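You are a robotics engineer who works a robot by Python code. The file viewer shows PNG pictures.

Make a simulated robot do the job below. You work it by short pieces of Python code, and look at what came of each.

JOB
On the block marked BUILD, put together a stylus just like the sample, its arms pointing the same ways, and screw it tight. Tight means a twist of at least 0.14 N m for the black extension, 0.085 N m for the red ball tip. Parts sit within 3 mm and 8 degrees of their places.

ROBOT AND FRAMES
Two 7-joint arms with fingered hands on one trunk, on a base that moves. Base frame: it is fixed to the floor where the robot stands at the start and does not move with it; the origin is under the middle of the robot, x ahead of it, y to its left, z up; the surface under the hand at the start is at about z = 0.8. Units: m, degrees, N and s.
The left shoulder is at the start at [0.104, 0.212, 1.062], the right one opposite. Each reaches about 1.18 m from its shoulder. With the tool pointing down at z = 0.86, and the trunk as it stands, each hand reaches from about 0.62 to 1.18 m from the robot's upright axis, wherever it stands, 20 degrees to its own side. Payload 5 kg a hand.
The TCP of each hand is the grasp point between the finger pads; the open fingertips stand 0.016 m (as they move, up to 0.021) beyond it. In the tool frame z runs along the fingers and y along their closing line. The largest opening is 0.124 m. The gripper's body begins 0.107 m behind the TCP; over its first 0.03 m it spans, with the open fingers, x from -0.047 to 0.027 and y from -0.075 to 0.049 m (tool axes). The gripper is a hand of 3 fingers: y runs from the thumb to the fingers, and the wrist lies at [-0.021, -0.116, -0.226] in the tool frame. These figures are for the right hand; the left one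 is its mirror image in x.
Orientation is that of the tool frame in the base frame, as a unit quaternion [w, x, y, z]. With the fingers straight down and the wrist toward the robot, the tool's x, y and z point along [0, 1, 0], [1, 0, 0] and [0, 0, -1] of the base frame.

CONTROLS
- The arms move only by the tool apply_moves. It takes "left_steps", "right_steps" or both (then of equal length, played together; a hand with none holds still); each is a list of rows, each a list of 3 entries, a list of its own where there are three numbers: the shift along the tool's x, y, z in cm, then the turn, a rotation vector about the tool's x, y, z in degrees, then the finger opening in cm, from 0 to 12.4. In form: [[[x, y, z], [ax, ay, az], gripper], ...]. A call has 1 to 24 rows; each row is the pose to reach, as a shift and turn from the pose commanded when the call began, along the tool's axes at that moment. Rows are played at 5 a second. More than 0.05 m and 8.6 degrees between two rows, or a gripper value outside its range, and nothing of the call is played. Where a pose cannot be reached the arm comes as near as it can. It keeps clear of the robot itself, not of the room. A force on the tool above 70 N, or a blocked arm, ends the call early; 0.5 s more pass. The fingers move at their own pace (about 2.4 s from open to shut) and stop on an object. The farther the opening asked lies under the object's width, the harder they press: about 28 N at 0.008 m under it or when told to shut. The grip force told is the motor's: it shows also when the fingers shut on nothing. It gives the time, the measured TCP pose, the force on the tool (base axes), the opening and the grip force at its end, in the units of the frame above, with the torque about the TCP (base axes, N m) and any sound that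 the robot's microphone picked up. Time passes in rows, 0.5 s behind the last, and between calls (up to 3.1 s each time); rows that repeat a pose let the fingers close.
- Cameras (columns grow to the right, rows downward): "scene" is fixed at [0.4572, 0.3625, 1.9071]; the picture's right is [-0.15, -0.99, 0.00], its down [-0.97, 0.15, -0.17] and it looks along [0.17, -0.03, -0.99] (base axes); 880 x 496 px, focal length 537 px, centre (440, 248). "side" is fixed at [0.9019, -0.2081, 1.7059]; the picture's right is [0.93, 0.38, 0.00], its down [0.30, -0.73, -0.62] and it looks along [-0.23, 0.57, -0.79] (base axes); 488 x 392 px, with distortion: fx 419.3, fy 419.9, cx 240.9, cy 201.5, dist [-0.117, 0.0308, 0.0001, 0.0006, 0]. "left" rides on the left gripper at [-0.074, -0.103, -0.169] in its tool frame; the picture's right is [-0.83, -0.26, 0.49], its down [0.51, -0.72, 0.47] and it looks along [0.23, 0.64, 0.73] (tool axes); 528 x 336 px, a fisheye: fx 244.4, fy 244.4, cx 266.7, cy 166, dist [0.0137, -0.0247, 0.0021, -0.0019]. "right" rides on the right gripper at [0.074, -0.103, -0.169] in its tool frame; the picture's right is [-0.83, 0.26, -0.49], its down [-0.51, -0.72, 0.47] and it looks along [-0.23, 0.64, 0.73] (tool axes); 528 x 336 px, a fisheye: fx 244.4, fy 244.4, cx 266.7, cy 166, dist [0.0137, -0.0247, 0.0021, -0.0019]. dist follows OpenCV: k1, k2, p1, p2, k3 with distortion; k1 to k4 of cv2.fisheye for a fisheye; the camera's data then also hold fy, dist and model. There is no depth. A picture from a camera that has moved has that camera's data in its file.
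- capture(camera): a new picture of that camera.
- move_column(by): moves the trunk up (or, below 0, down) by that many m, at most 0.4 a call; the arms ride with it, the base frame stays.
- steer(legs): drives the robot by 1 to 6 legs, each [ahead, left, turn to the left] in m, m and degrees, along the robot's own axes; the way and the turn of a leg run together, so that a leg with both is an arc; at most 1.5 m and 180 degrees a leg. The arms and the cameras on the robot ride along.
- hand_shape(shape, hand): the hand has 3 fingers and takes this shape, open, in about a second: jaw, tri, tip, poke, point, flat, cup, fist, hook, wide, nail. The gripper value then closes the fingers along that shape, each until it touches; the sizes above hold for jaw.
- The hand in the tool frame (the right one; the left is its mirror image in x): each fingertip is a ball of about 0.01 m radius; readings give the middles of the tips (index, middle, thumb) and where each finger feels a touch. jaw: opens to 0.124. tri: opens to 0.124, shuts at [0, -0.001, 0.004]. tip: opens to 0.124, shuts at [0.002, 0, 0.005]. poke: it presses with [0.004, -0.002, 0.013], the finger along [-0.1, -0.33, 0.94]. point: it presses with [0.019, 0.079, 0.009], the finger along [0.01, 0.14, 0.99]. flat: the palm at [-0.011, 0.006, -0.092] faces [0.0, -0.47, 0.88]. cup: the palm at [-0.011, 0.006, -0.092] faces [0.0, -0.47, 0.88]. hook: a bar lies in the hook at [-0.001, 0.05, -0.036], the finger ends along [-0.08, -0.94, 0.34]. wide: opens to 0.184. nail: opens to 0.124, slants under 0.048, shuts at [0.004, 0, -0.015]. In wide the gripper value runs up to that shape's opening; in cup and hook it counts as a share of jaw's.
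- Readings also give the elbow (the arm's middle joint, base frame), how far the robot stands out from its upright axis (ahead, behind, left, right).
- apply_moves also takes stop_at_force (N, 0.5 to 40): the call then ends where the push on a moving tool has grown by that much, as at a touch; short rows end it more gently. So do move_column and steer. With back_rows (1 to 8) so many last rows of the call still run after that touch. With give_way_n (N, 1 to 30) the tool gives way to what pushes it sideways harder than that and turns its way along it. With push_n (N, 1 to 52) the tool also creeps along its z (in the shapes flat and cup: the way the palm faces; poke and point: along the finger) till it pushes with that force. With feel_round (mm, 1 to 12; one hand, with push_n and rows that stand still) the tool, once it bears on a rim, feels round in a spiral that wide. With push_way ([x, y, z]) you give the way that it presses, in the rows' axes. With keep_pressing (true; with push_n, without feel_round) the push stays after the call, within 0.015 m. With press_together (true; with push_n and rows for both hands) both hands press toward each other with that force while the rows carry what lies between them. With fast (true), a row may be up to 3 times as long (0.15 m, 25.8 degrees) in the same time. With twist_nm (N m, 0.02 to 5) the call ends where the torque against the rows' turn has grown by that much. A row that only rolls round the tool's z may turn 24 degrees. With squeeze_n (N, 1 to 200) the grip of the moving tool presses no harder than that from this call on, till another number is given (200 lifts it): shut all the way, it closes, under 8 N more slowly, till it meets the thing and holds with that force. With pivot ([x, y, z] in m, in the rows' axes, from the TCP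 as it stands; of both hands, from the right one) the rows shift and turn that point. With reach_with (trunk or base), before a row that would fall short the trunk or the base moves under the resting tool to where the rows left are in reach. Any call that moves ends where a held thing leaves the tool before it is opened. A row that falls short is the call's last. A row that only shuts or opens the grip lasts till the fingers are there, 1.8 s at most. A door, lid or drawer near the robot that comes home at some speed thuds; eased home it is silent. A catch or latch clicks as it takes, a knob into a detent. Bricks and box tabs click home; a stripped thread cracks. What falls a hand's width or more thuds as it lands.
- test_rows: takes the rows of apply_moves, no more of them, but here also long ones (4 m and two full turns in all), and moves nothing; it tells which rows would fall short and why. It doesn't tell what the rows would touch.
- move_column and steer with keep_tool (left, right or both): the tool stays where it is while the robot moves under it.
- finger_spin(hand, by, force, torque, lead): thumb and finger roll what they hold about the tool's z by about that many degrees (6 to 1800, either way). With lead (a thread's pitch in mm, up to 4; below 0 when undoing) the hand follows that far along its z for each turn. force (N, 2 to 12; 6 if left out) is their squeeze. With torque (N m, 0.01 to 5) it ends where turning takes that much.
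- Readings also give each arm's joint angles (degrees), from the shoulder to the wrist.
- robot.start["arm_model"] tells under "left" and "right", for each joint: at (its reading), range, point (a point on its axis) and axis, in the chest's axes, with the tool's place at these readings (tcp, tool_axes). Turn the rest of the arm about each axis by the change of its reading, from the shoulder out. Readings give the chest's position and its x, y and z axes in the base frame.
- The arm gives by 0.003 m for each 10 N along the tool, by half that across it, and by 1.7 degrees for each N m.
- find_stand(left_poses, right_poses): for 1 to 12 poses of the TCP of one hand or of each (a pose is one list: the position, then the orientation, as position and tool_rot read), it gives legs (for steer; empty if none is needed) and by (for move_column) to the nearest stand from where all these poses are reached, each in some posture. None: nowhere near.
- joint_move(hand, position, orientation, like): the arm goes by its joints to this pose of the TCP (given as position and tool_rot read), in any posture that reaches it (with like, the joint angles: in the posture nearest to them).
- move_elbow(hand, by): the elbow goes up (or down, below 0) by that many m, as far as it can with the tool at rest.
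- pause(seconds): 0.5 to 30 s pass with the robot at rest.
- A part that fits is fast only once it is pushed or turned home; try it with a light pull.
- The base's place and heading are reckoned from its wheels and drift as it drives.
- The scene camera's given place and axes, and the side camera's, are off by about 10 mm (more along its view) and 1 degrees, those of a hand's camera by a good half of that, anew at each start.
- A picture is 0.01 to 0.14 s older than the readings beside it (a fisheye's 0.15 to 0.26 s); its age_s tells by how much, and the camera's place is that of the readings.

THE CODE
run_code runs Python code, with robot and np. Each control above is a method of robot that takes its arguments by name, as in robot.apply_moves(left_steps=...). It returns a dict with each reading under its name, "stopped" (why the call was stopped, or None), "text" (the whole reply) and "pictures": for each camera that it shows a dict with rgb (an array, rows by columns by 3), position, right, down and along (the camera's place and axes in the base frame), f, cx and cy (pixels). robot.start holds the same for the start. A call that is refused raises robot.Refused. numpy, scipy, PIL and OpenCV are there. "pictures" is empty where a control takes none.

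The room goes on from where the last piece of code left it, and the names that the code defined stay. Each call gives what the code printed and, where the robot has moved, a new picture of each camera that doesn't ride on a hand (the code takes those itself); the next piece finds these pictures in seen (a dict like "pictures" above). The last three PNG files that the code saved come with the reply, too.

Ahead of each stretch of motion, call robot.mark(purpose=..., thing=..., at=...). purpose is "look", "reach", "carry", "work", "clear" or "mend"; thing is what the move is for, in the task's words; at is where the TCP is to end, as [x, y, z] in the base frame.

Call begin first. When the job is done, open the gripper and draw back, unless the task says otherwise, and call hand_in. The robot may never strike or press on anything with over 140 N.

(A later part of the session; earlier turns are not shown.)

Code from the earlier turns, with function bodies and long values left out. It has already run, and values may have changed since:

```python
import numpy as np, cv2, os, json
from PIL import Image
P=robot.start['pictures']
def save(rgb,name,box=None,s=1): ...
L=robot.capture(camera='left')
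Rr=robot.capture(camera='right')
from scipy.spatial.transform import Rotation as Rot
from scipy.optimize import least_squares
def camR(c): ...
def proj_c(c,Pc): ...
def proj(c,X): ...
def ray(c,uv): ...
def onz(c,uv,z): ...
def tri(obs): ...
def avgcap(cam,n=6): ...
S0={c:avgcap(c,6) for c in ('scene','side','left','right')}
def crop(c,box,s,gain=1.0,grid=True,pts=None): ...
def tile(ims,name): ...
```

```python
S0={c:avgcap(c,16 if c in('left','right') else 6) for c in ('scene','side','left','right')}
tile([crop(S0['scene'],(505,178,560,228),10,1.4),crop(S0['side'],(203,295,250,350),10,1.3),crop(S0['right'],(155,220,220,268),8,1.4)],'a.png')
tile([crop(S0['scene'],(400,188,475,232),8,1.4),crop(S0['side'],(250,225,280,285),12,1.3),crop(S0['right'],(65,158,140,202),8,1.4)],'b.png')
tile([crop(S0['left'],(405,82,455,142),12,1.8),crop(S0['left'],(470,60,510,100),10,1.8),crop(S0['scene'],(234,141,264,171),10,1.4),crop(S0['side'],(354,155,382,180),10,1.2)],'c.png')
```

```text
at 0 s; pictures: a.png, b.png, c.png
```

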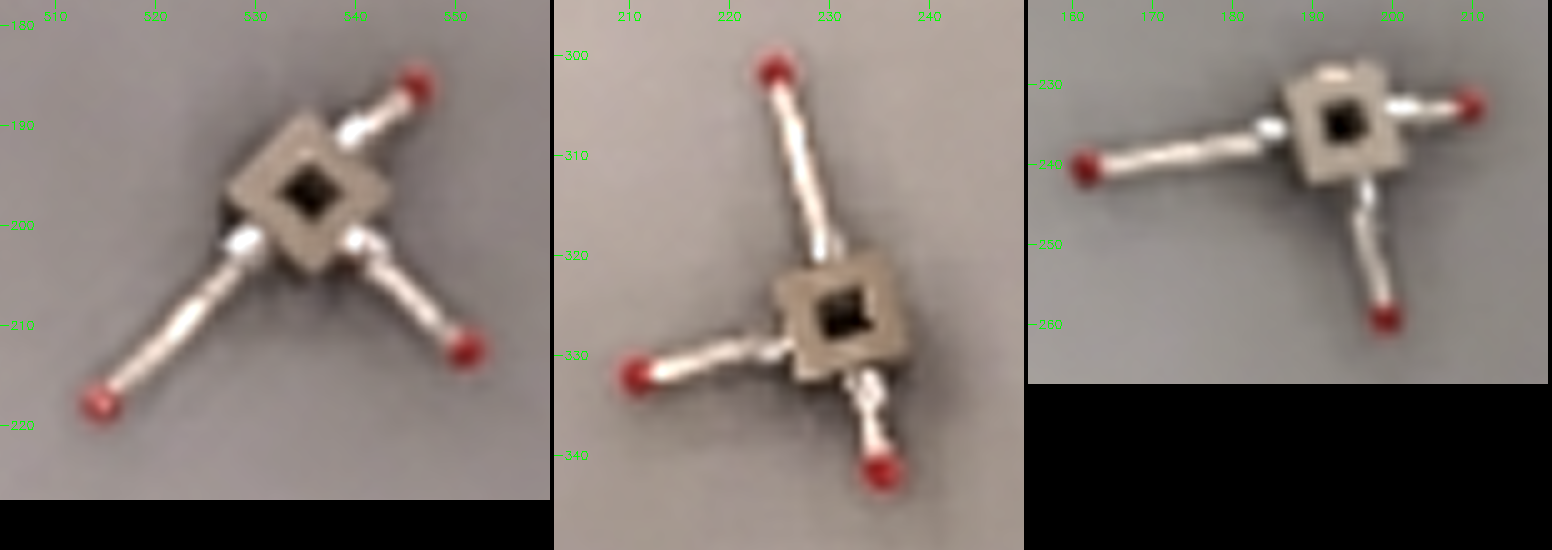

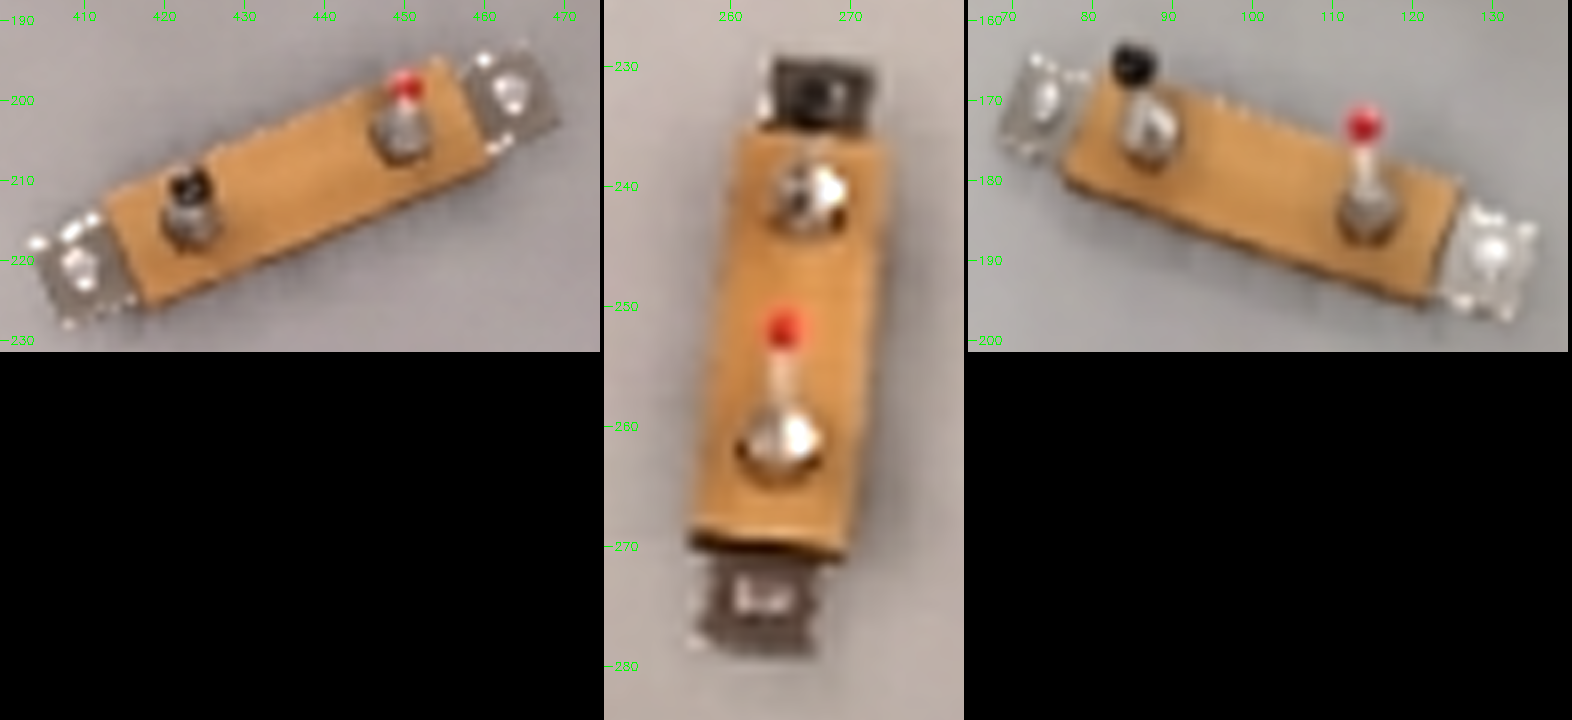

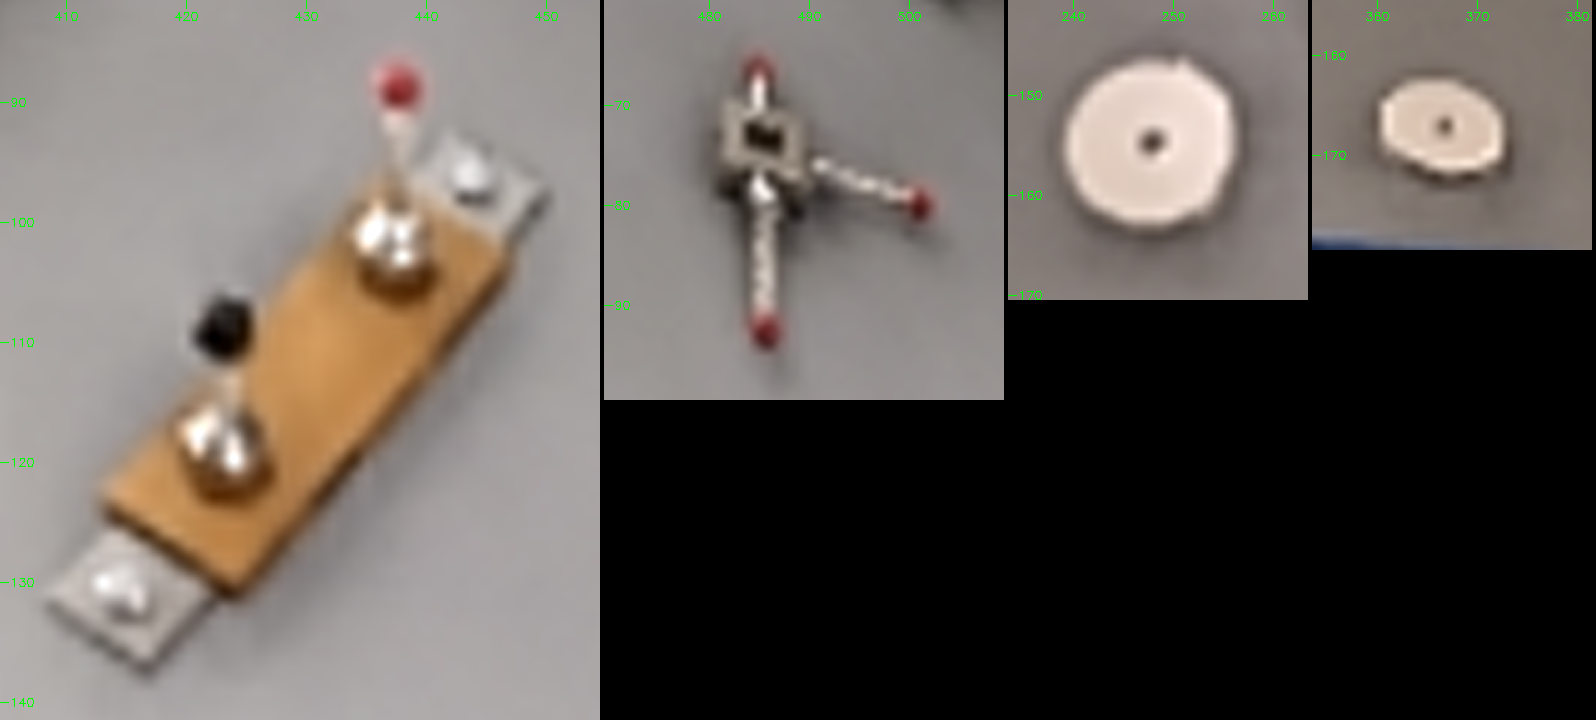

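```python
def redc(c,uv,r=4):
    a=np.asarray(c['rgb'],float); x,y=uv
    for _ in range(3):
        ys,xs=np.mgrid[int(y-r-1):int(y+r+2),int(x-r-1):int(x+r+2)]
        p=a[ys,xs]; w=p[...,0]-np.maximum(p[...,1],p[...,2]); w=w*((xs-x)**2+(ys-y)**2<=r*r)
        w=np.clip(w-0.35*w.max(),0,None); x=(w*xs).sum()/w.sum(); y=(w*ys).sum()/w.sum()
    return (round(x,2),round(y,2))
F={
'stL':dict(scene=(514.6,217.8),side=(224.7,301.8),right=(161.7,240.5),left=(485.5,92.8)),
'stM':dict(scene=(551.0,212.4),side=(210.7,332.2),right=(199.0,259.2),left=(501.1,80.0)),
'stS':dict(scene=(546.0,186.2),side=(235.1,341.6),right=(209.5,232.9),left=(484.9,66.5)),
'stH':dict(scene=(535.4,196.6),side=(231.3,325.8),right=(193.8,234.7),left=(485.4,73.2)),
'tipB':dict(scene=(450.2,198.3),side=(264.4,252.0),right=(113.9,173.3),left=(437.7,88.9)),
'blkB':dict(scene=(423.2,210.9),right=(85.2,165.6),left=(423.1,108.9)),
'disc':dict(scene=(247.8,154.6),side=(366.7,167.1),left=(263.8,146.0)),
'saT':dict(scene=(248.6,217.4),side=(307.0,113.2),left=(261.2,152.3)),
'saM':dict(scene=(278.1,254.5),side=(286.0,146.5),left=(307.5,201.4)),
'saS':dict(scene=(286.8,225.9),side=(301.8,156.7),left=(307.4,173.6)),
'saL':dict(scene=(239.8,245.1),left=(270.3,207.1)),
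'plate':dict(scene=(362.0,270.3),side=(248.5,182.0),left=(398.2,182.8)),
'extT':dict(scene=(362.6,326.0),side=(213.1,165.3),left=(425.4,238.8)),
'bFR':dict(scene=(373.8,246.0),side=(261.3,196.3),left=(397.4,158.3)),
'bFL':dict(scene=(337.6,261.0),side=(264,174.6),left=(369.2,187.2)),
'bNR':dict(side=(232.6,194.2),left=(428,184)),
'saD':dict(scene=(258.4,224.7),side=(305,129),left=(276.8,168.2)),
'studT':dict(scene=(361.2,268.6),side=(248,176.5),left=(397.6,177.6)),
'extS':dict(scene=(361.2,325.2),side=(213,162),left=(425.8,236.2)),
}
for k in('stL','stM','stS','tipB','saT','saM','saS','saL'):
    for c in F[k]: F[k][c]=redc(S0[c],F[k][c],3.2)
def adj(c,p):
    d=dict(c); R=Rot.from_rotvec(p[3:6]).as_matrix()@camR(c); d['position']=c['position']+p[:3]
    d['right'],d['down'],d['along']=R.T; return d
cams=['scene','side','left','right']; keys=list(F)
X0=np.array([tri([(S0[c],uv) for c,uv in F[k].items()])[0] for k in keys])
def res(p):
    C={c:adj(S0[c],p[6*i:6*i+6]) for i,c in enumerate(cams)}; X=p[24:].reshape(-1,3); r=[]
    for j,k in enumerate(keys):
        sg=0.25 if k[:2] in('st','ti','sa','di','pl') and k not in('studT','saD') else 0.6
        for c,uv in F[k].items(): r+=list((proj(C[c],X[j])[0]-uv)/sg)
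    for i,c in enumerate(cams):
        s=1 if i<2 else 0.55
        r+=list(p[6*i:6*i+3]/(0.007*s))+list(p[6*i+3:6*i+6]/(np.radians(0.7)*s))
    return np.array(r)
o=least_squares(res,np.r_[np.zeros(24),X0.ravel()],loss='soft_l1')
C0={c:adj(S0[c],o.x[6*i:6*i+6]) for i,c in enumerate(cams)}
for i,c in enumerate(cams): print(c,o.x[6*i:6*i+3]*1000,np.degrees(o.x[6*i+3:6*i+6]))
W={}
for j,k in enumerate(keys):
    W[k]=o.x[24+3*j:27+3*j]; print(k,W[k],[(proj(C0[c],W[k])[0]-uv).round(1).tolist() for c,uv in F[k].items()])
def ang(v): return np.degrees(np.arctan2(v[1],v[0]))
print('star',[(np.linalg.norm((W[k]-W['stH'])[:2]).round(4),ang(W[k]-W['stH']).round(1)) for k in('stL','stM','stS')], ang(W['stL']-W['stS']))
print('sample',[(np.linalg.norm((W[k]-W['saT'])[:2]).round(4),ang(W[k]-W['saT']).round(1)) for k in('saL','saM','saS')], ang(W['saL']-W['saS']))
print('block',ang(W['bFL']-W['bFR']),np.linalg.norm(W['bFL']-W['bFR']),ang(W['bNR']-W['bFR']))
```

```text
scene [-2.4912 10.239   4.814 ] [-0.6134 -0.1667  0.5172]
side [-7.629   2.7422 -2.0328] [0.1286 0.7712 0.2513]
left [ 0.9941 -0.059   2.1552] [ 0.5013 -0.0091  0.4431]
right [ 1.3903 -3.201  -3.2646] [-0.1754  0.0054 -0.8211]
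stL [0.6897 0.1665 0.8025] [[0.3, -0.0], [-0.0, 0.0], [-0.2, -0.0], [-0.1, -0.0]]
stM [0.6901 0.0875 0.8022] [[0.1, 0.1], [-0.1, -0.0], [-0.0, -0.2], [-0.1, 0.0]]
stS [0.7493 0.0879 0.802 ] [[-0.0, -0.1], [0.0, -0.1], [0.1, 0.1], [-0.1, 0.0]]
stH [0.7282 0.1163 0.808 ] [[0.0, -0.1], [0.1, -0.1], [0.0, 0.0], [0.1, 0.1]]
tipB [0.7375 0.2989 0.8528] [[-0.3, 0.1], [-0.0, 0.0], [0.1, 0.0], [0.1, -0.1]]
blkB [0.7221 0.3577 0.8431] [[-0.1, 0.0], [0.1, 0.1], [0.0, -0.1]]
disc [0.9089 0.7129 0.8041] [[0.1, 0.1], [0.1, -0.1], [0.0, 0.0]]
saT [0.7188 0.6658 0.9827] [[0.2, 0.1], [0.1, 0.0], [-0.2, 0.0]]
saM [0.6723 0.6552 0.8538] [[-0.0, -0.2], [-0.1, -0.0], [0.1, 0.1]]
saS [0.7275 0.6331 0.8536] [[-0.2, -0.0], [-0.1, 0.1], [0.1, -0.0]]
saL [0.7021 0.7289 0.8538] [[0.0, -0.0], [-0.0, 0.0]]
plate [0.6184 0.4954 0.8443] [[0.1, -0.1], [-0.0, -0.0], [-0.0, 0.0]]
extT [0.5079 0.5068 0.8552] [[-0.3, 0.1], [0.0, 0.2], [0.2, -0.1]]
bFR [0.6656 0.4675 0.8346] [[-0.3, 0.1], [-0.3, 0.3], [-0.1, -0.2]]
bFL [0.6452 0.5432 0.8352] [[-0.0, 0.2], [-0.3, 0.2], [-0.3, -0.2]]
bNR [0.5905 0.4482 0.8324] [[-0.2, 0.0], [-0.1, -0.1]]
saD [0.7186 0.6668 0.9274] [[0.1, -0.0], [0.2, -0.2], [0.1, 0.1]]
studT [0.6181 0.495  0.8661] [[-0.4, 0.3], [0.3, 0.2], [0.3, -0.2]]
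extS [0.5091 0.507  0.8692] [[-0.1, 0.1], [0.2, 0.0], [0.1, -0.0]]
star [(np.float64(0.0632), np.float64(127.4)), (np.float64(0.0477), np.float64(-142.9)), (np.float64(0.0355), np.float64(-53.3))] 127.1452223490907
sample [(np.float64(0.0653), np.float64(104.9)), (np.float64(0.0477), np.float64(-167.1)), (np.float64(0.0339), np.float64(-75.2))] 104.86200430237933
block 105.08931831153997 0.0783708524644557 -165.60139094345195
at 0 s; pictures: none, as the robot has not moved
```

```python
ST=dict(robot.start)
def upd(r):
    for k,v in r.items():
        if k not in('pictures','text'): ST[k]=v
    return r
def q2R(q): return Rot.from_quat([q[1],q[2],q[3],q[0]]).as_matrix()
def R2q(R):
    q=Rot.from_matrix(R).as_quat(); return [float(q[3]),float(q[0]),float(q[1]),float(q[2])]
def pose(h): return np.array(ST[h+'_position'],float),q2R(ST[h+'_tool_rot'])
def Rdown(psi):
    a=np.radians(psi); y=np.array([np.cos(a),np.sin(a),0]); z=np.array([0,0,-1.]); return np.array([np.cross(y,z),y,z]).T
def yaw(R): return ang(R[:,1])
def rows_of(h,plist,base=None):
    p0,R0=base if base is not None else pose(h)
    return [[(R0.T@(np.array(p)-p0)*100).tolist(),np.degrees(Rot.from_matrix(R0.T@R).as_rotvec()).tolist(),float(g*100)] for p,R,g in plist]
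def test(h,pl):
    r=robot.test_rows(**{h+'_steps':rows_of(h,pl)}); print(r['text']); return r
test('right',[([0.728,0.116,0.90],Rdown(82),0.06),([0.728,0.116,0.80],Rdown(82),0.06),([0.70,0.2,0.93],Rdown(75),0.06),([0.618,0.495,0.93],Rdown(60),0.06),([0.618,0.495,0.85],Rdown(60),0.06)])
test('right',[([0.7375,0.299,0.90],Rdown(60),0.06),([0.7375,0.299,0.81],Rdown(60),0.06),([0.618,0.495,1.0],Rdown(60),0.06),([0.618,0.495,0.93],Rdown(30),0.06),([0.618,0.495,0.93],Rdown(100),0.06)])
for psi in(-40,0,30):
  test('left',[([0.508,0.507,0.95],Rdown(psi),0.06),([0.508,0.507,0.84],Rdown(psi),0.06),([0.618,0.495,0.95],Rdown(psi),0.06),([0.618,0.495,0.89],Rdown(psi),0.06),([0.618,0.495,1.05],Rdown(psi),0.06),([0.909,0.713,1.05],Rdown(psi),0.06),([0.909,0.713,0.80],Rdown(psi),0.06)])
```

```text
every row is in reach
right fingertips at the last pose, as now bent (base frame): [[0.646, 0.561, 0.846], [0.668, 0.549, 0.845], [0.583, 0.433, 0.848]]
every row is in reach
right fingertips at the last pose, as now bent (base frame): [[0.597, 0.563, 0.926], [0.622, 0.569, 0.925], [0.631, 0.424, 0.928]]
left hand would fall short: row 6, 7 (row 6: the arm is stretched; short by 0.044 m and 0.0 degrees; the last pose is in reach with the trunk moved by -0.1 m; with reach_with the robot looks for a place from which the rows are in reach)
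left fingertips at the last pose, as now bent (base frame): [[0.957, 0.661, 0.795], [0.973, 0.68, 0.794], [0.853, 0.76, 0.797]]
every row is in reach
left fingertips at the last pose, as now bent (base frame): [[0.979, 0.704, 0.795], [0.979, 0.729, 0.794], [0.836, 0.713, 0.797]]
every row is in reach
left fingertips at the last pose, as now bent (base frame): [[0.974, 0.741, 0.795], [0.962, 0.763, 0.794], [0.846, 0.677, 0.797]]
at 0 s; pictures: scene, side
```

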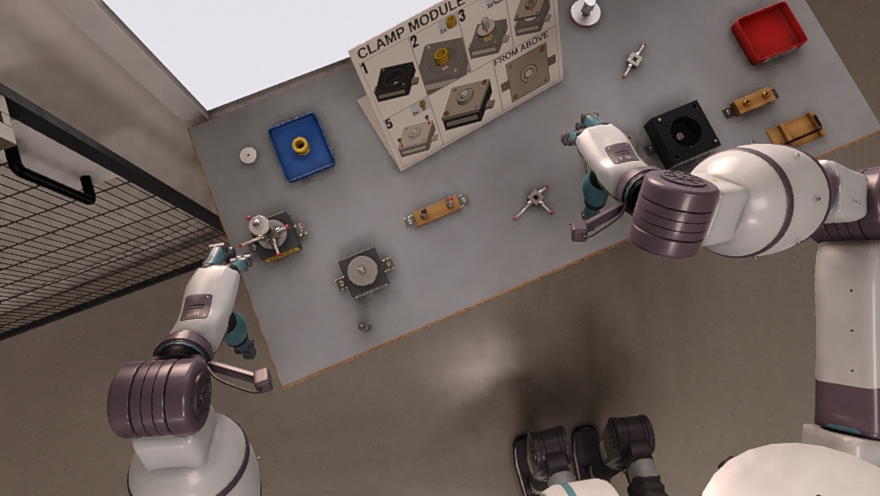

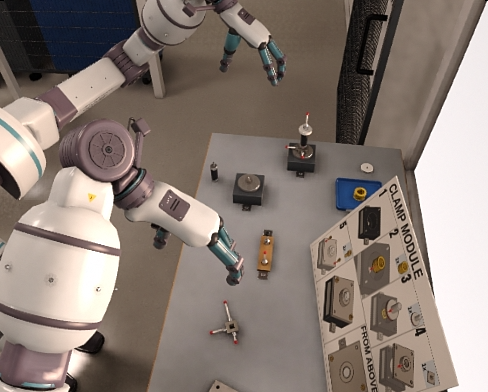

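```python
from scipy.interpolate import CubicSpline, PchipInterpolator
GR={'left':0.124,'right':0.124}
def plan(h,wps,step=0.035,astep=7.0,nmin=2,gfrac=0.8,base=None):
    """wps: list of (pos,R,grip); smooth path from the present pose"""
    p0,R0=base if base is not None else pose(h)
    Pp=np.array([p0]+[np.array(w[0],float) for w in wps])
    rv=[np.zeros(3)]+[Rot.from_matrix(w[1]@R0.T).as_rotvec() for w in wps]; rv=np.array(rv)
    g=np.array([GR[h]]+[w[2] for w in wps])
    d=np.maximum(np.maximum(np.linalg.norm(np.diff(Pp,axis=0),axis=1)/step,np.degrees(np.linalg.norm(np.diff(rv,axis=0),axis=1))/astep),1e-3)
    s=np.r_[0,np.cumsum(d)]
    f=PchipInterpolator(s,np.c_[Pp,rv,g])
    n=max(nmin,int(np.ceil(s[-1]*1.15+1)))
    while True:
        t=np.arange(1,n+1)/n
        a=min(0.5,2.5/n); v=1/(1-a)
        u=np.where(t<a,v*t*t/(2*a),np.where(t>1-a,1-v*(1-t)**2/(2*a),v*(t-a/2)))
        Y=f(u*s[-1]); Y0=np.vstack([f(0),Y])
        if np.linalg.norm(np.diff(Y0[:,:3],axis=0),axis=1).max()<=min(0.048,step*1.3) and np.degrees(np.linalg.norm(np.diff(Y0[:,3:6],axis=0),axis=1)).max()<=8.4: break
        n+=1
    return [(y[:3],Rot.from_rotvec(y[3:6]).as_matrix()@R0,float(np.clip(y[6],0,0.124))) for y in Y]
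def show(h,r=None):
    p,R=pose(h)
    print(h,'t',ST['clock'],'p',p,'yaw %.2f'%yaw(R),'tilt',np.degrees(R[:2,2]).round(2),'F',ST[h+'_ft_force'],'M',ST[h+'_moment'],'w',ST[h+'_gripper_width'],'gf',ST[h+'_finger_force'],'stopped',ST['stopped'])
    print('  tips',ST[h+'_fingertips'],'joints',ST[h+'_joint angles'])
def run(h,pl,verbose=False,**kw):
    assert len(pl)<=24,len(pl)
    r=upd(robot.apply_moves(**{h+'_steps':rows_of(h,pl)},**kw)); GR[h]=pl[-1][2]
    if verbose: print(r['text'])
    else: show(h)
    return r
IM={}
def grab(name,cam,n=10):
    c=avgcap(cam,n); c['cam']=cam
    if cam in('left','right'):
        c['tcp']=pose(cam); c['tips']=np.array(ST[cam+'_fingertips'])
    IM[name]=c; return c
for c in S0:
    S0[c]['cam']=c; IM[c+'0']=S0[c]
    if c in('left','right'): S0[c]['tcp']=pose(c); S0[c]['tips']=np.array(ST[c+'_fingertips'])
print([onz(C0['scene'],uv,0.797) for uv in((402,170),(562,78))])
robot.mark(purpose='reach',thing='three-arm star',at=[0.728,0.116,0.803])
r=upd(robot.hand_shape(shape='tip',hand='right')); show('right')
pl=plan('right',[([0.728,0.116,0.875],Rdown(82),0.055)]); print(len(pl))
r=run('right',pl,verbose=True)
c=grab('r1','right'); Image.fromarray(crop(c,(0,0,528,336),2.8,1.3)).save('a.png')
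```

```text
[array([0.8302, 0.3894, 0.797 ]), array([0.9924, 0.0066, 0.797 ])]
right t 0.9 p [0.6774 0.1045 1.0956] yaw 0.00 tilt [0. 0.] F [-1.1, -1.2, -0.4] M [-0.01, 0.0, 0.0] w 0.119 gf 0.0 stopped None
  tips [[0.0018, 0.0671, 0.004], [-0.0131, -0.0036, -0.0505], [-0.0007, -0.0724, 0.0026]] joints [131.4, 15.3, -61.0, 107.4, 62.6, -115.2, 77.7]
15
clock: 4.4
left_position: [0.5566, 0.6494, 1.0778]
left_tool_rot: [0.0, 0.707, 0.707, 0.001]
left_ft_force: [0.4, 0.2, -0.5]
left_moment: [-0.01, -0.01, -0.03]
left_gripper_width: 0.1233
left_finger_force: 0.1
left_shape: jaw
left_fingertips: [[-0.0089, 0.0718, 0.0041], [0.0152, 0.0712, 0.0051], [-0.0003, -0.0718, 0.0018]]
left_joint angles: [38.3, 78.0, 44.0, 104.8, 82.4, -99.4, 6.4]
left_elbow: [0.1321, 0.6865, 0.9863]
right_position: [0.7279, 0.1163, 0.875]
right_tool_rot: [0.002, 0.069, 0.998, 0.0]
right_ft_force: [0.5, 0.1, 0.3]
right_moment: [0.04, -0.01, -0.01]
right_gripper_width: 0.0533
right_finger_force: 0.0
right_shape: tip
right_fingertips: [[0.0016, 0.0356, 0.0048], [-0.0129, -0.0029, -0.0562], [-0.0004, -0.0379, 0.0039]]
right_joint angles: [113.3, 24.3, -66.2, 97.0, 87.3, -72.8, -13.9]
right_elbow: [0.544, -0.3767, 0.965]
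right joints allow a turn about the tool's z of: [180.0, -150.0]
trunk travel left (down, up): [-0.25, 0.313]
robot x, y, heading: [-0.0006, 0.0001, 0.5]
stands out: [0.789, 0.3, 0.774, 0.466]
chest position: [0.0876, -0.0004, 1.0712]
chest axes: [[0.7939, 0.0, -0.6081], [0.0, 1.0, 0.0], [0.6081, 0.0, 0.7939]]
at 4 s; pictures: scene, side, a.png
```

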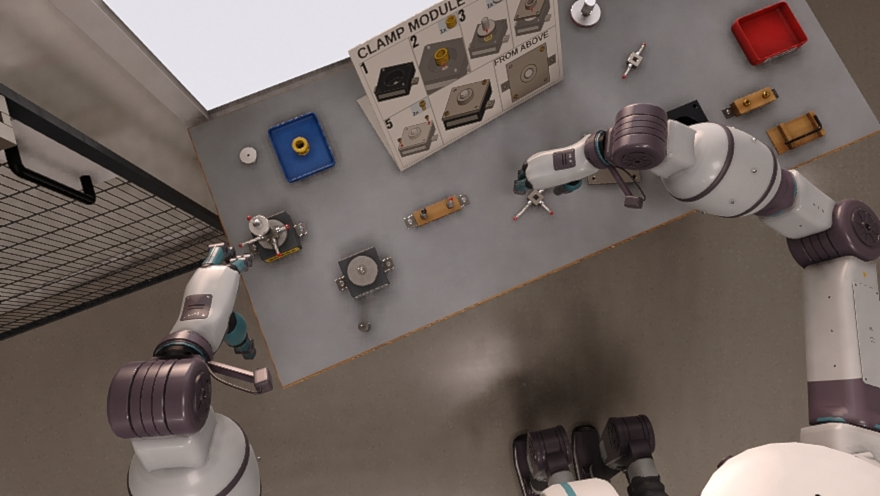

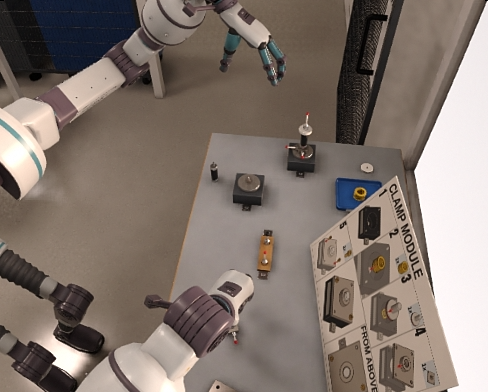

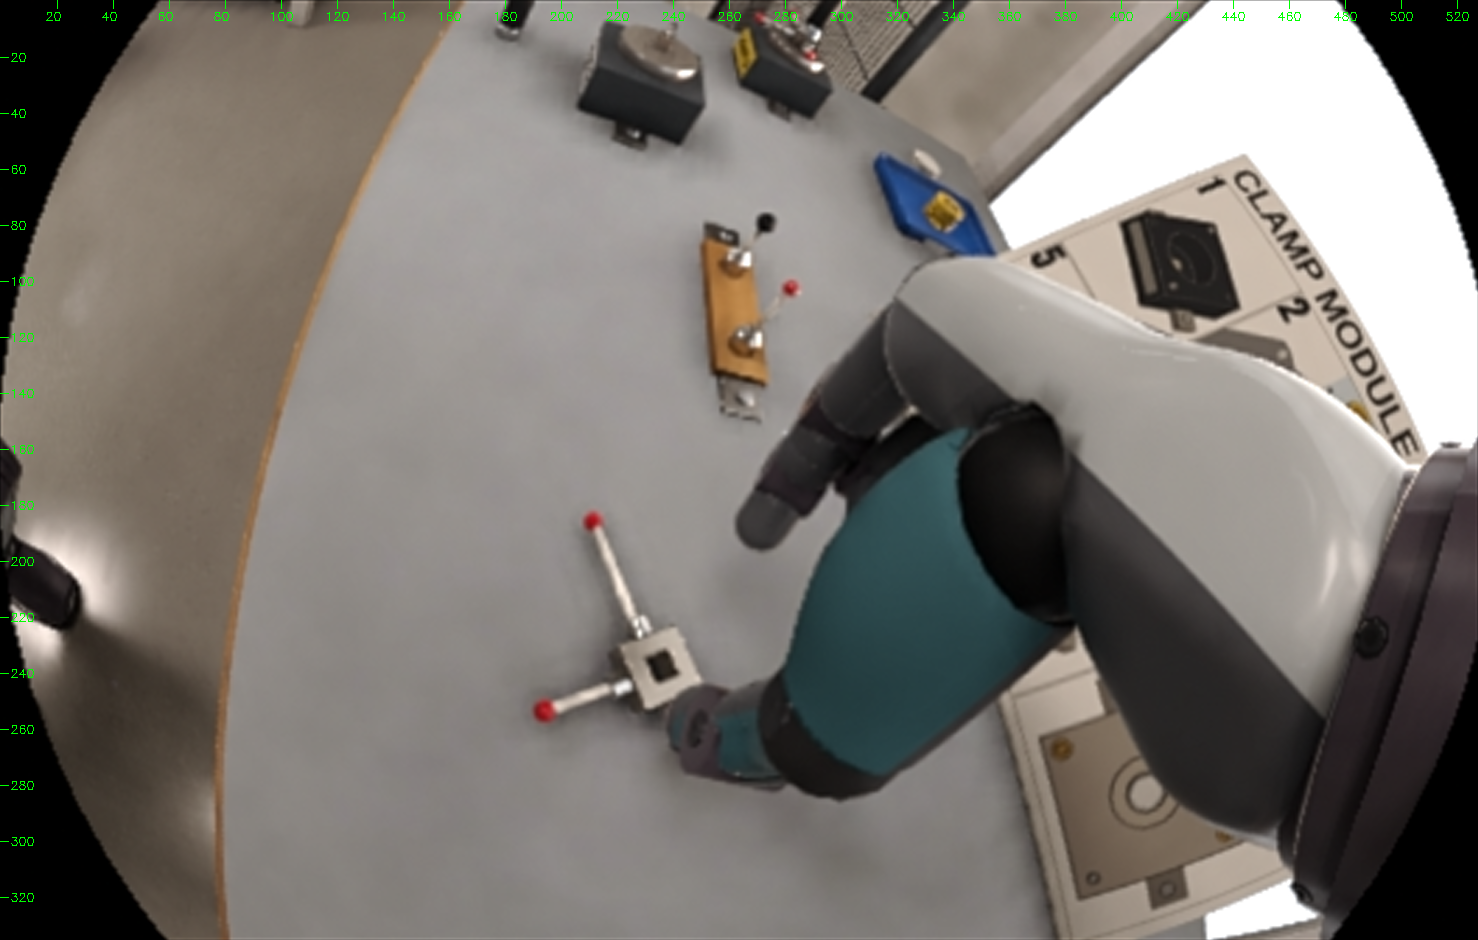

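```python
c=IM['r1']; p,R=c['tcp']
tp=p+c['tips']@R.T
print(proj(c,tp))
tile([crop(c,(185,165,295,290),8,1.4,pts=proj(c,tp)),crop(c,(240,70,295,155),10,1.4)],'a.png')
tile([crop(c,(170,0,345,70),8,1.5)],'b.png')
l1=grab('l1','left',10); s1=grab('scene1','scene',4); d1=grab('side1','side',4)
pl_,Rl=l1['tcp']
tile([crop(s1,(505,160,590,228),8,1.4,pts=proj(C0['scene'],tp)),crop(l1,(455,20,528,100),8,1.8,pts=proj(C0['left'],tp)),crop(s1,(730,110,830,160),4,1.4)],'c.png')
```

```text
[[278.0884 183.8481]
 [327.7791 199.4991]
 [258.7056 255.1158]]
at 4 s; pictures: a.png, b.png, c.png
```

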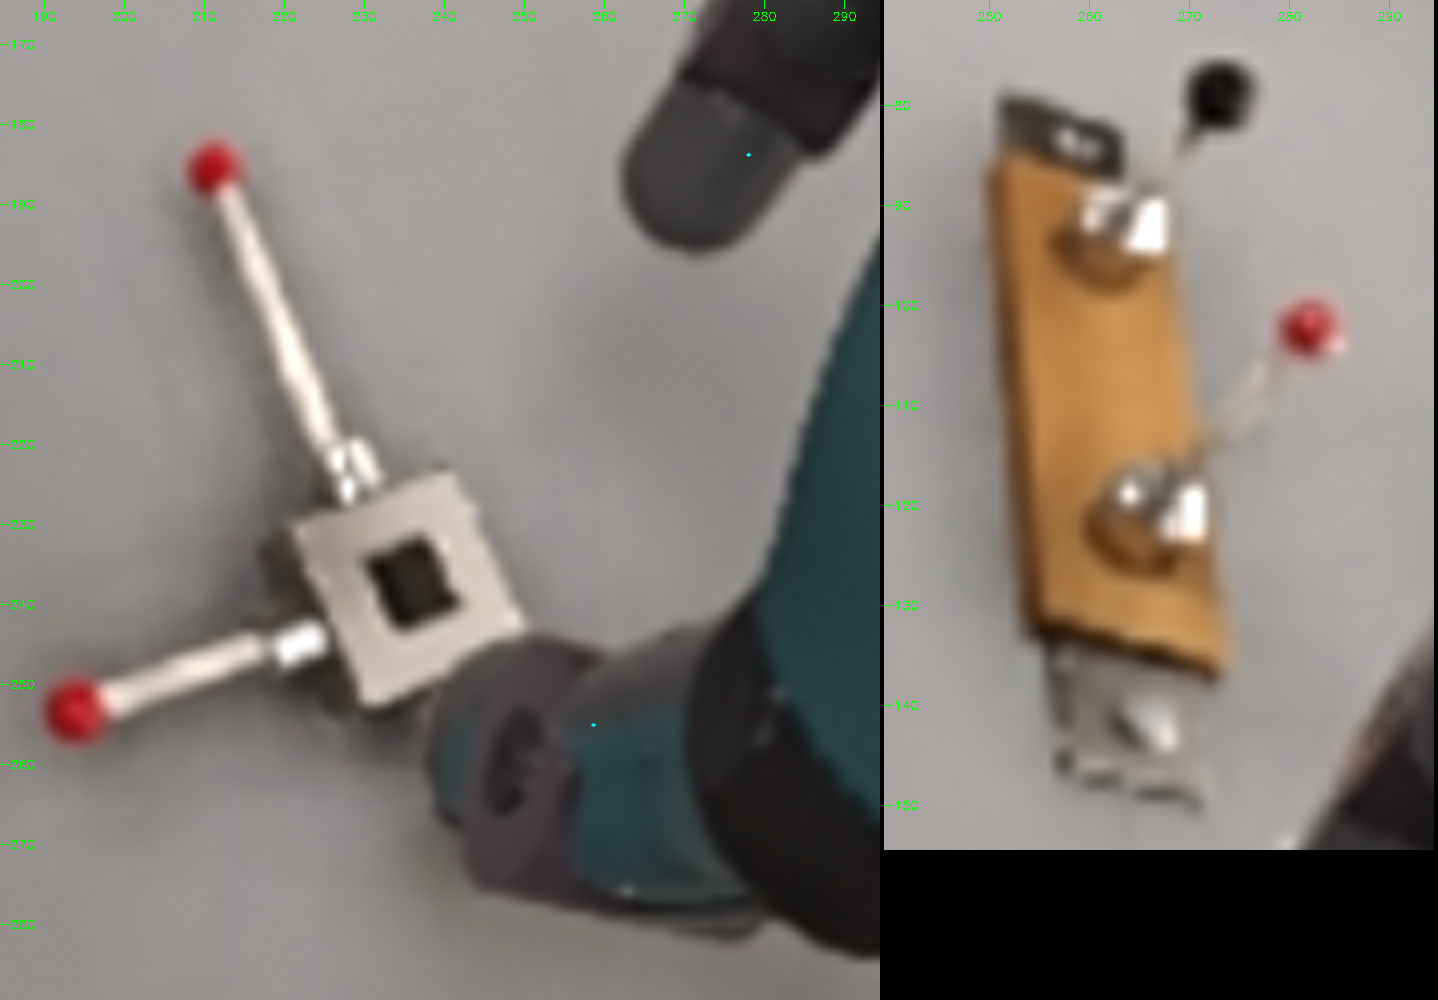

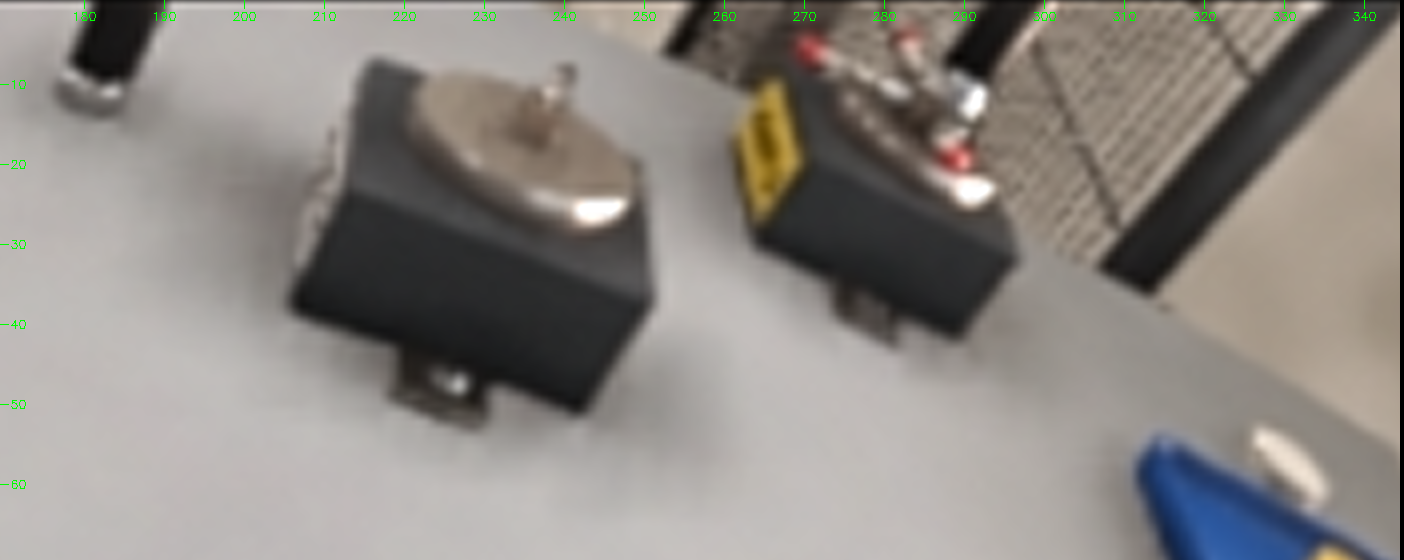

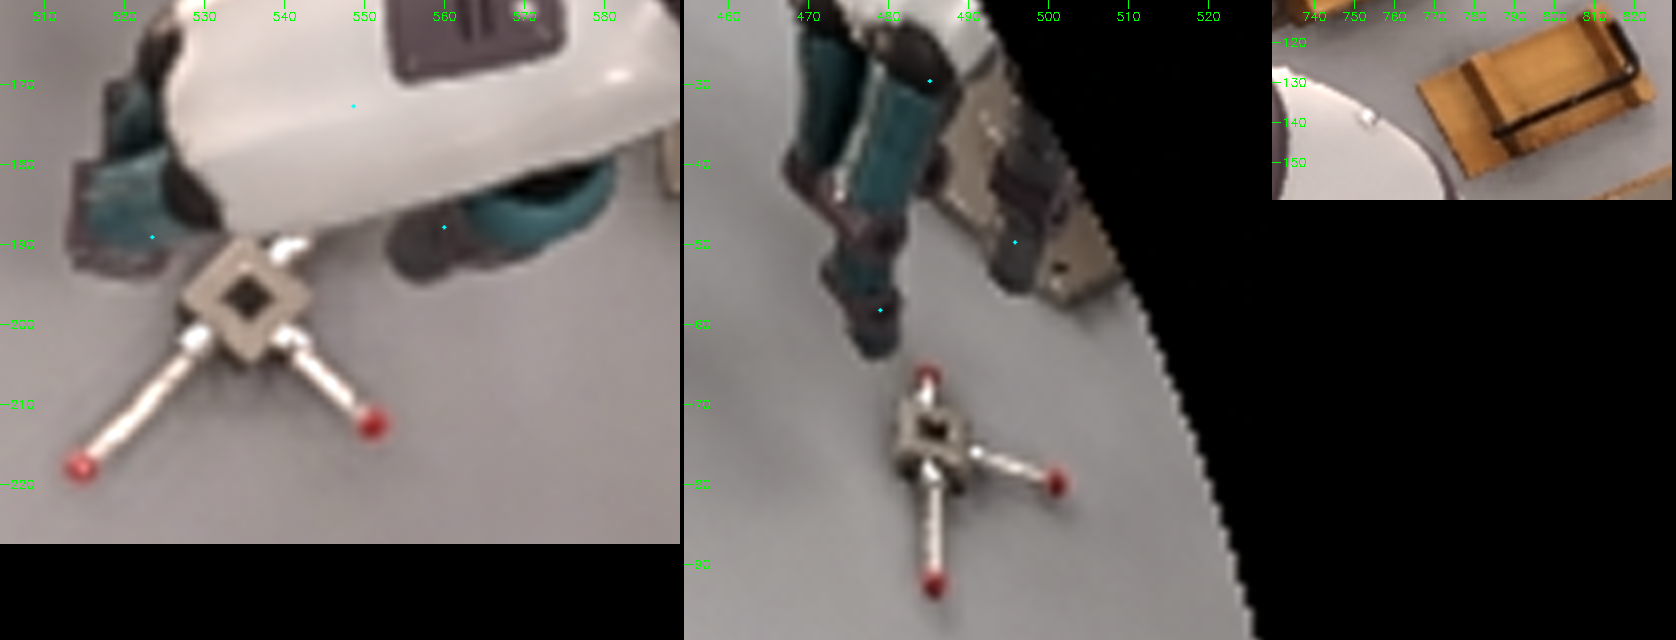

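```python
OB={}  # point -> {image: (uv, sigma)}
for k in F:
    sg=0.25 if k[:2] in('st','ti','sa','di','pl','bl') and k not in('studT','saD') else 0.6
    OB[k]={c+'0':(np.array(uv,float),sg) for c,uv in F[k].items()}
def add(k,im,uv,sg=0.3,red=None):
    if red: uv=redc(IM[im],uv,red)
    OB.setdefault(k,{})[im]=(np.array(uv,float),sg)
add('stL','r1',(211.2,185.6),red=5); add('stM','r1',(193.9,253.4),red=5); add('stH','r1',(236.0,237.5))
add('tipB','r1',(281.9,102.2),red=4.5); add('blkB','r1',(273.1,79.1)); add('saM','r1',(270.7,5.6),red=3); add('saS','r1',(288.9,19.2),red=3); add('saL','r1',(282.8,4.6),0.5)
add('disc','r1',(330.6,57.6),0.6); add('studT','r1',(240.3,8.2),0.7); add('plate','r1',(235.4,16.6),0.7); add('bFR','r1',(251.2,37.0),0.7); add('bNR','r1',(213.2,22.5),0.8)
add('rI1','r1',(271.4,186.8),0.4); add('rI1','l1',(478.4,60.6),0.6); add('rT1','scene1',(557.3,190.4),0.5); add('rT1','l1',(495.6,52.5),0.7)
def camadj(c,p):
    d=dict(c); R0=camR(c); R=R0@Rot.from_rotvec(p[3:6]).as_matrix(); d['position']=c['position']+R0@p[:3]
    d['right'],d['down'],d['along']=R.T; return d
CP={c:np.zeros(6) for c in cams}; IP={}
PRI={}   # point -> (xyz, sigma xyz)
EXTRA=[]
def CAM(name):
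    c=IM[name]; return camadj(c,CP[c['cam']]+IP.get(name,0))
def BA(verbose=True,only=None):
    keys=[k for k in OB if len(OB[k])>=2 or k in PRI]
    ims=sorted({i for k in keys for i in OB[k]}); him=[i for i in ims if IM[i]['cam'] in('left','right')]
    X0=[]
    for k in keys:
        X0.append(W[k] if k in W else (PRI[k][0] if k in PRI else tri([(CAM(i),o[0]) for i,o in OB[k].items()])[0]))
    by={i:[(j,OB[k][i]) for j,k in enumerate(keys) if i in OB[k]] for i in ims}
    nb=24+6*len(him)
    def res(p):
        X=p[nb:].reshape(-1,3); r=[]
        for i in ims:
            c=IM[i]; q=p[6*cams.index(c['cam']):][:6]
            if i in him: q=q+p[24+6*him.index(i):][:6]
            cc=camadj(c,q); idx=[j for j,o in by[i]]
            r.append(((proj(cc,X[idx])-np.array([o[0] for j,o in by[i]]))/np.array([o[1] for j,o in by[i]])[:,None]).ravel())
        for i,c in enumerate(cams):
            s=1 if i<2 else 0.55
            r.append(p[6*i:6*i+3]/(0.007*s)); r.append(p[6*i+3:6*i+6]/(np.radians(0.7)*s))
        for i in range(len(him)):
            q=p[24+6*i:30+6*i]; r.append(q[:3]/0.0003); r.append(q[3:]/np.radians(0.06))
        for j,k in enumerate(keys):
            if k in PRI: r.append((X[j]-PRI[k][0])/PRI[k][1])
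        D=dict(zip(keys,X))
        for f in EXTRA: r.append(np.atleast_1d(f(D)))
        return np.concatenate(r)
    x0=np.r_[np.concatenate([CP[c] for c in cams]),np.concatenate([IP.get(i,np.zeros(6)) for i in him]),np.ravel(X0)]
    o=least_squares(res,x0,loss='soft_l1',f_scale=1.5,x_scale='jac')
    sd=np.sqrt(np.diag(np.linalg.pinv(o.jac.T@o.jac)))
    for i,c in enumerate(cams):
        CP[c]=o.x[6*i:6*i+6]
        if verbose: print(c,(CP[c][:3]*1000).round(1),np.degrees(CP[c][3:]).round(2),'sd',(sd[6*i:6*i+3]*1000).round(1))
    for i,n in enumerate(him): IP[n]=o.x[24+6*i:30+6*i]
    for j,k in enumerate(keys):
        W[k]=o.x[nb+3*j:nb+3*j+3]
        if verbose and (only is None or k in only): print(k,W[k],'sd',(sd[nb+3*j:nb+3*j+3]*1000).round(1),{i:(proj(CAM(i),W[k])[0]-ob[0]).round(1).tolist() for i,ob in OB[k].items() if np.abs(proj(CAM(i),W[k])[0]-ob[0]).max()>0.35})
    print('cost',o.cost,len(o.fun)-len(o.x))
EXTRA.append(lambda D: np.array([D['stL'][2]-D['stM'][2],D['stS'][2]-D['stM'][2],D['saL'][2]-D['saM'][2],D['saS'][2]-D['saM'][2]])/0.0002)
EXTRA.append(lambda D: np.array([(D['saM'][2]-D['plate'][2])-0.007])/0.002)
BA()
p,R=IM['r1']['tcp']
print('index vis in tool',R.T@(W['rI1']-p),IM['r1']['tips'][0]); print('thumb',R.T@(W['rT1']-p),IM['r1']['tips'][2])
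```

```text
scene [-6.   0.6 -5.5] [ 0.29  0.66 -0.73] sd [4.7 4.6 4. ]
side [-4.6  0.9  0.7] [ 0.36 -0.82  0.21] sd [4.8 5.  3.6]
left [ 3.4 -6.5 -1.8] [-0.3  -0.47 -0.19] sd [2.6 3.4 2.7]
right [-0.3  0.7  4.1] [-0.73  1.6   0.21] sd [2.4 2.1 2.5]
stL [0.6917 0.1594 0.805 ] sd [1.  1.1 4.3] {}
stM [0.6925 0.0805 0.8049] sd [1.1 0.9 4.3] {'right0': [0.2, -0.4], 'r1': [-0.4, -0.0]}
stS [0.7513 0.0807 0.8049] sd [1.1 1.1 4.3] {}
stH [0.7303 0.1091 0.8104] sd [1.  1.  4.3] {}
tipB [0.7394 0.2916 0.8545] sd [1.2 1.5 4. ] {}
blkB [0.7243 0.35   0.844 ] sd [1.3 1.7 4. ] {}
disc [0.9097 0.7052 0.805 ] sd [2.9 3.7 4.8] {}
saT [0.72   0.6586 0.9834] sd [2.5 3.1 3.8] {}
saM [0.6736 0.6475 0.8549] sd [2.4 3.1 4.3] {}
saS [0.7287 0.6254 0.8549] sd [2.3 3.  4.3] {}
saL [0.703  0.721  0.8549] sd [2.8 3.5 4.3] {}
plate [0.6199 0.4878 0.8461] sd [1.9 2.2 4.1] {}
extT [0.5097 0.4991 0.8566] sd [2.2 2.4 4.6] {'scene0': [-0.4, 0.1]}
bFR [0.667  0.46   0.8363] sd [1.8 2.3 4.2] {'side0': [-0.4, 0.2]}
bFL [0.6467 0.5355 0.8366] sd [2.2 2.6 4.7] {}
bNR [0.5919 0.4408 0.8349] sd [1.9 2.3 4.2] {}
saD [0.7198 0.6594 0.9282] sd [2.7 3.2 4.3] {}
studT [0.6196 0.4874 0.8674] sd [2.  2.3 4.1] {'scene0': [-0.4, 0.3], 'left0': [0.4, -0.1]}
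extS [0.5108 0.4994 0.8706] sd [2.2 2.4 4.5] {}
rI1 [0.7335 0.1469 0.8669] sd [1.4 1.6 4.2] {}
rT1 [0.7221 0.0771 0.8697] sd [1.8 1.9 5.4] {}
cost 22.947060347353116 96
index vis in tool [-0.0013  0.0311  0.0081] [0.0016 0.0356 0.0048]
thumb [ 0.0004 -0.0396  0.0053] [-0.0004 -0.0379  0.0039]
at 4 s; pictures: none, as the robot has not moved
```

```python
c=CAM('r1'); z=W['stH'][2]
hc=np.array([onz(c,uv,z) for uv in((221.0,229.8),(241.0,223.2),(250.6,244.5),(230.5,253.0))]); print(hc,np.linalg.norm(hc-np.roll(hc,1,0),axis=1))
hh=np.array([onz(c,uv,z) for uv in((229.8,234.2),(237.5,231.2),(242.2,240.6),(234.6,243.7))]); print(np.linalg.norm(hh-np.roll(hh,1,0),axis=1))
print('bottom corner',[ (dz,proj(c,hc[0]-[0,0,dz]).round(1),proj(c,hc[3]-[0,0,dz]).round(1)) for dz in(0.01,0.012,0.014)])
print(ang(W['stL']-W['stS']),ang(W['saL']-W['saS']),ang(W['bFL']-W['bFR']))
psi=ang(W['stL']-W['stS'])-45
R=Rdown(psi); tgt=np.r_[W['stH'][:2],0.835]-R@np.array([0.0005,-0.001,0])
robot.mark(purpose='reach',thing='three-arm star',at=[float(tgt[0]),float(tgt[1]),0.812])
r=run('right',plan('right',[(tgt,R,0.050)],step=0.02))
c=grab('r2','right'); p,R=c['tcp']; tp=p+c['tips']@R.T
l2=grab('l2','left',10); s2=grab('scene2','scene',4)
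tile([crop(c,(185,150,305,290),7,1.4,pts=proj(CAM('r2'),np.vstack([tp,W['stH'],W['stL'],W['stM']]))),crop(c,(240,50,305,145),7,1.4)],'a.png')
tile([crop(s2,(505,160,590,228),8,1.4,pts=proj(CAM('scene2'),tp)),crop(l2,(455,20,528,100),8,1.8,pts=proj(CAM('l2'),tp))],'c.png')
```

```text
[[0.7126 0.1117 0.8104]
 [0.7329 0.1265 0.8104]
 [0.7483 0.1065 0.8104]
 [0.7278 0.0909 0.8104]] [0.0257 0.0251 0.0252 0.0258]
[0.0111 0.0098 0.0111 0.0097]
bottom corner [(0.01, array([[217.6, 232.1]]), array([[226.8, 254.5]])), (0.012, array([[217. , 232.5]]), array([[226.1, 254.8]])), (0.014, array([[216.3, 233. ]]), array([[225.4, 255.1]]))]
127.1400740715734 104.99926371408492 105.01447426892919
right t 5.7 p [0.7319 0.1093 0.8347] yaw 82.09 tilt [-0.34  0.02] F [0.1, 0.6, 0.0] M [-0.03, -0.02, -0.03] w 0.0517 gf 0.1 stopped None
  tips [[0.0016, 0.0356, 0.0048], [-0.0129, -0.0029, -0.0562], [0.0001, -0.036, 0.004]] joints [110.7, 25.2, -67.7, 96.7, 86.3, -70.6, -15.7]
at 6 s; pictures: scene, side, a.png, c.png
```

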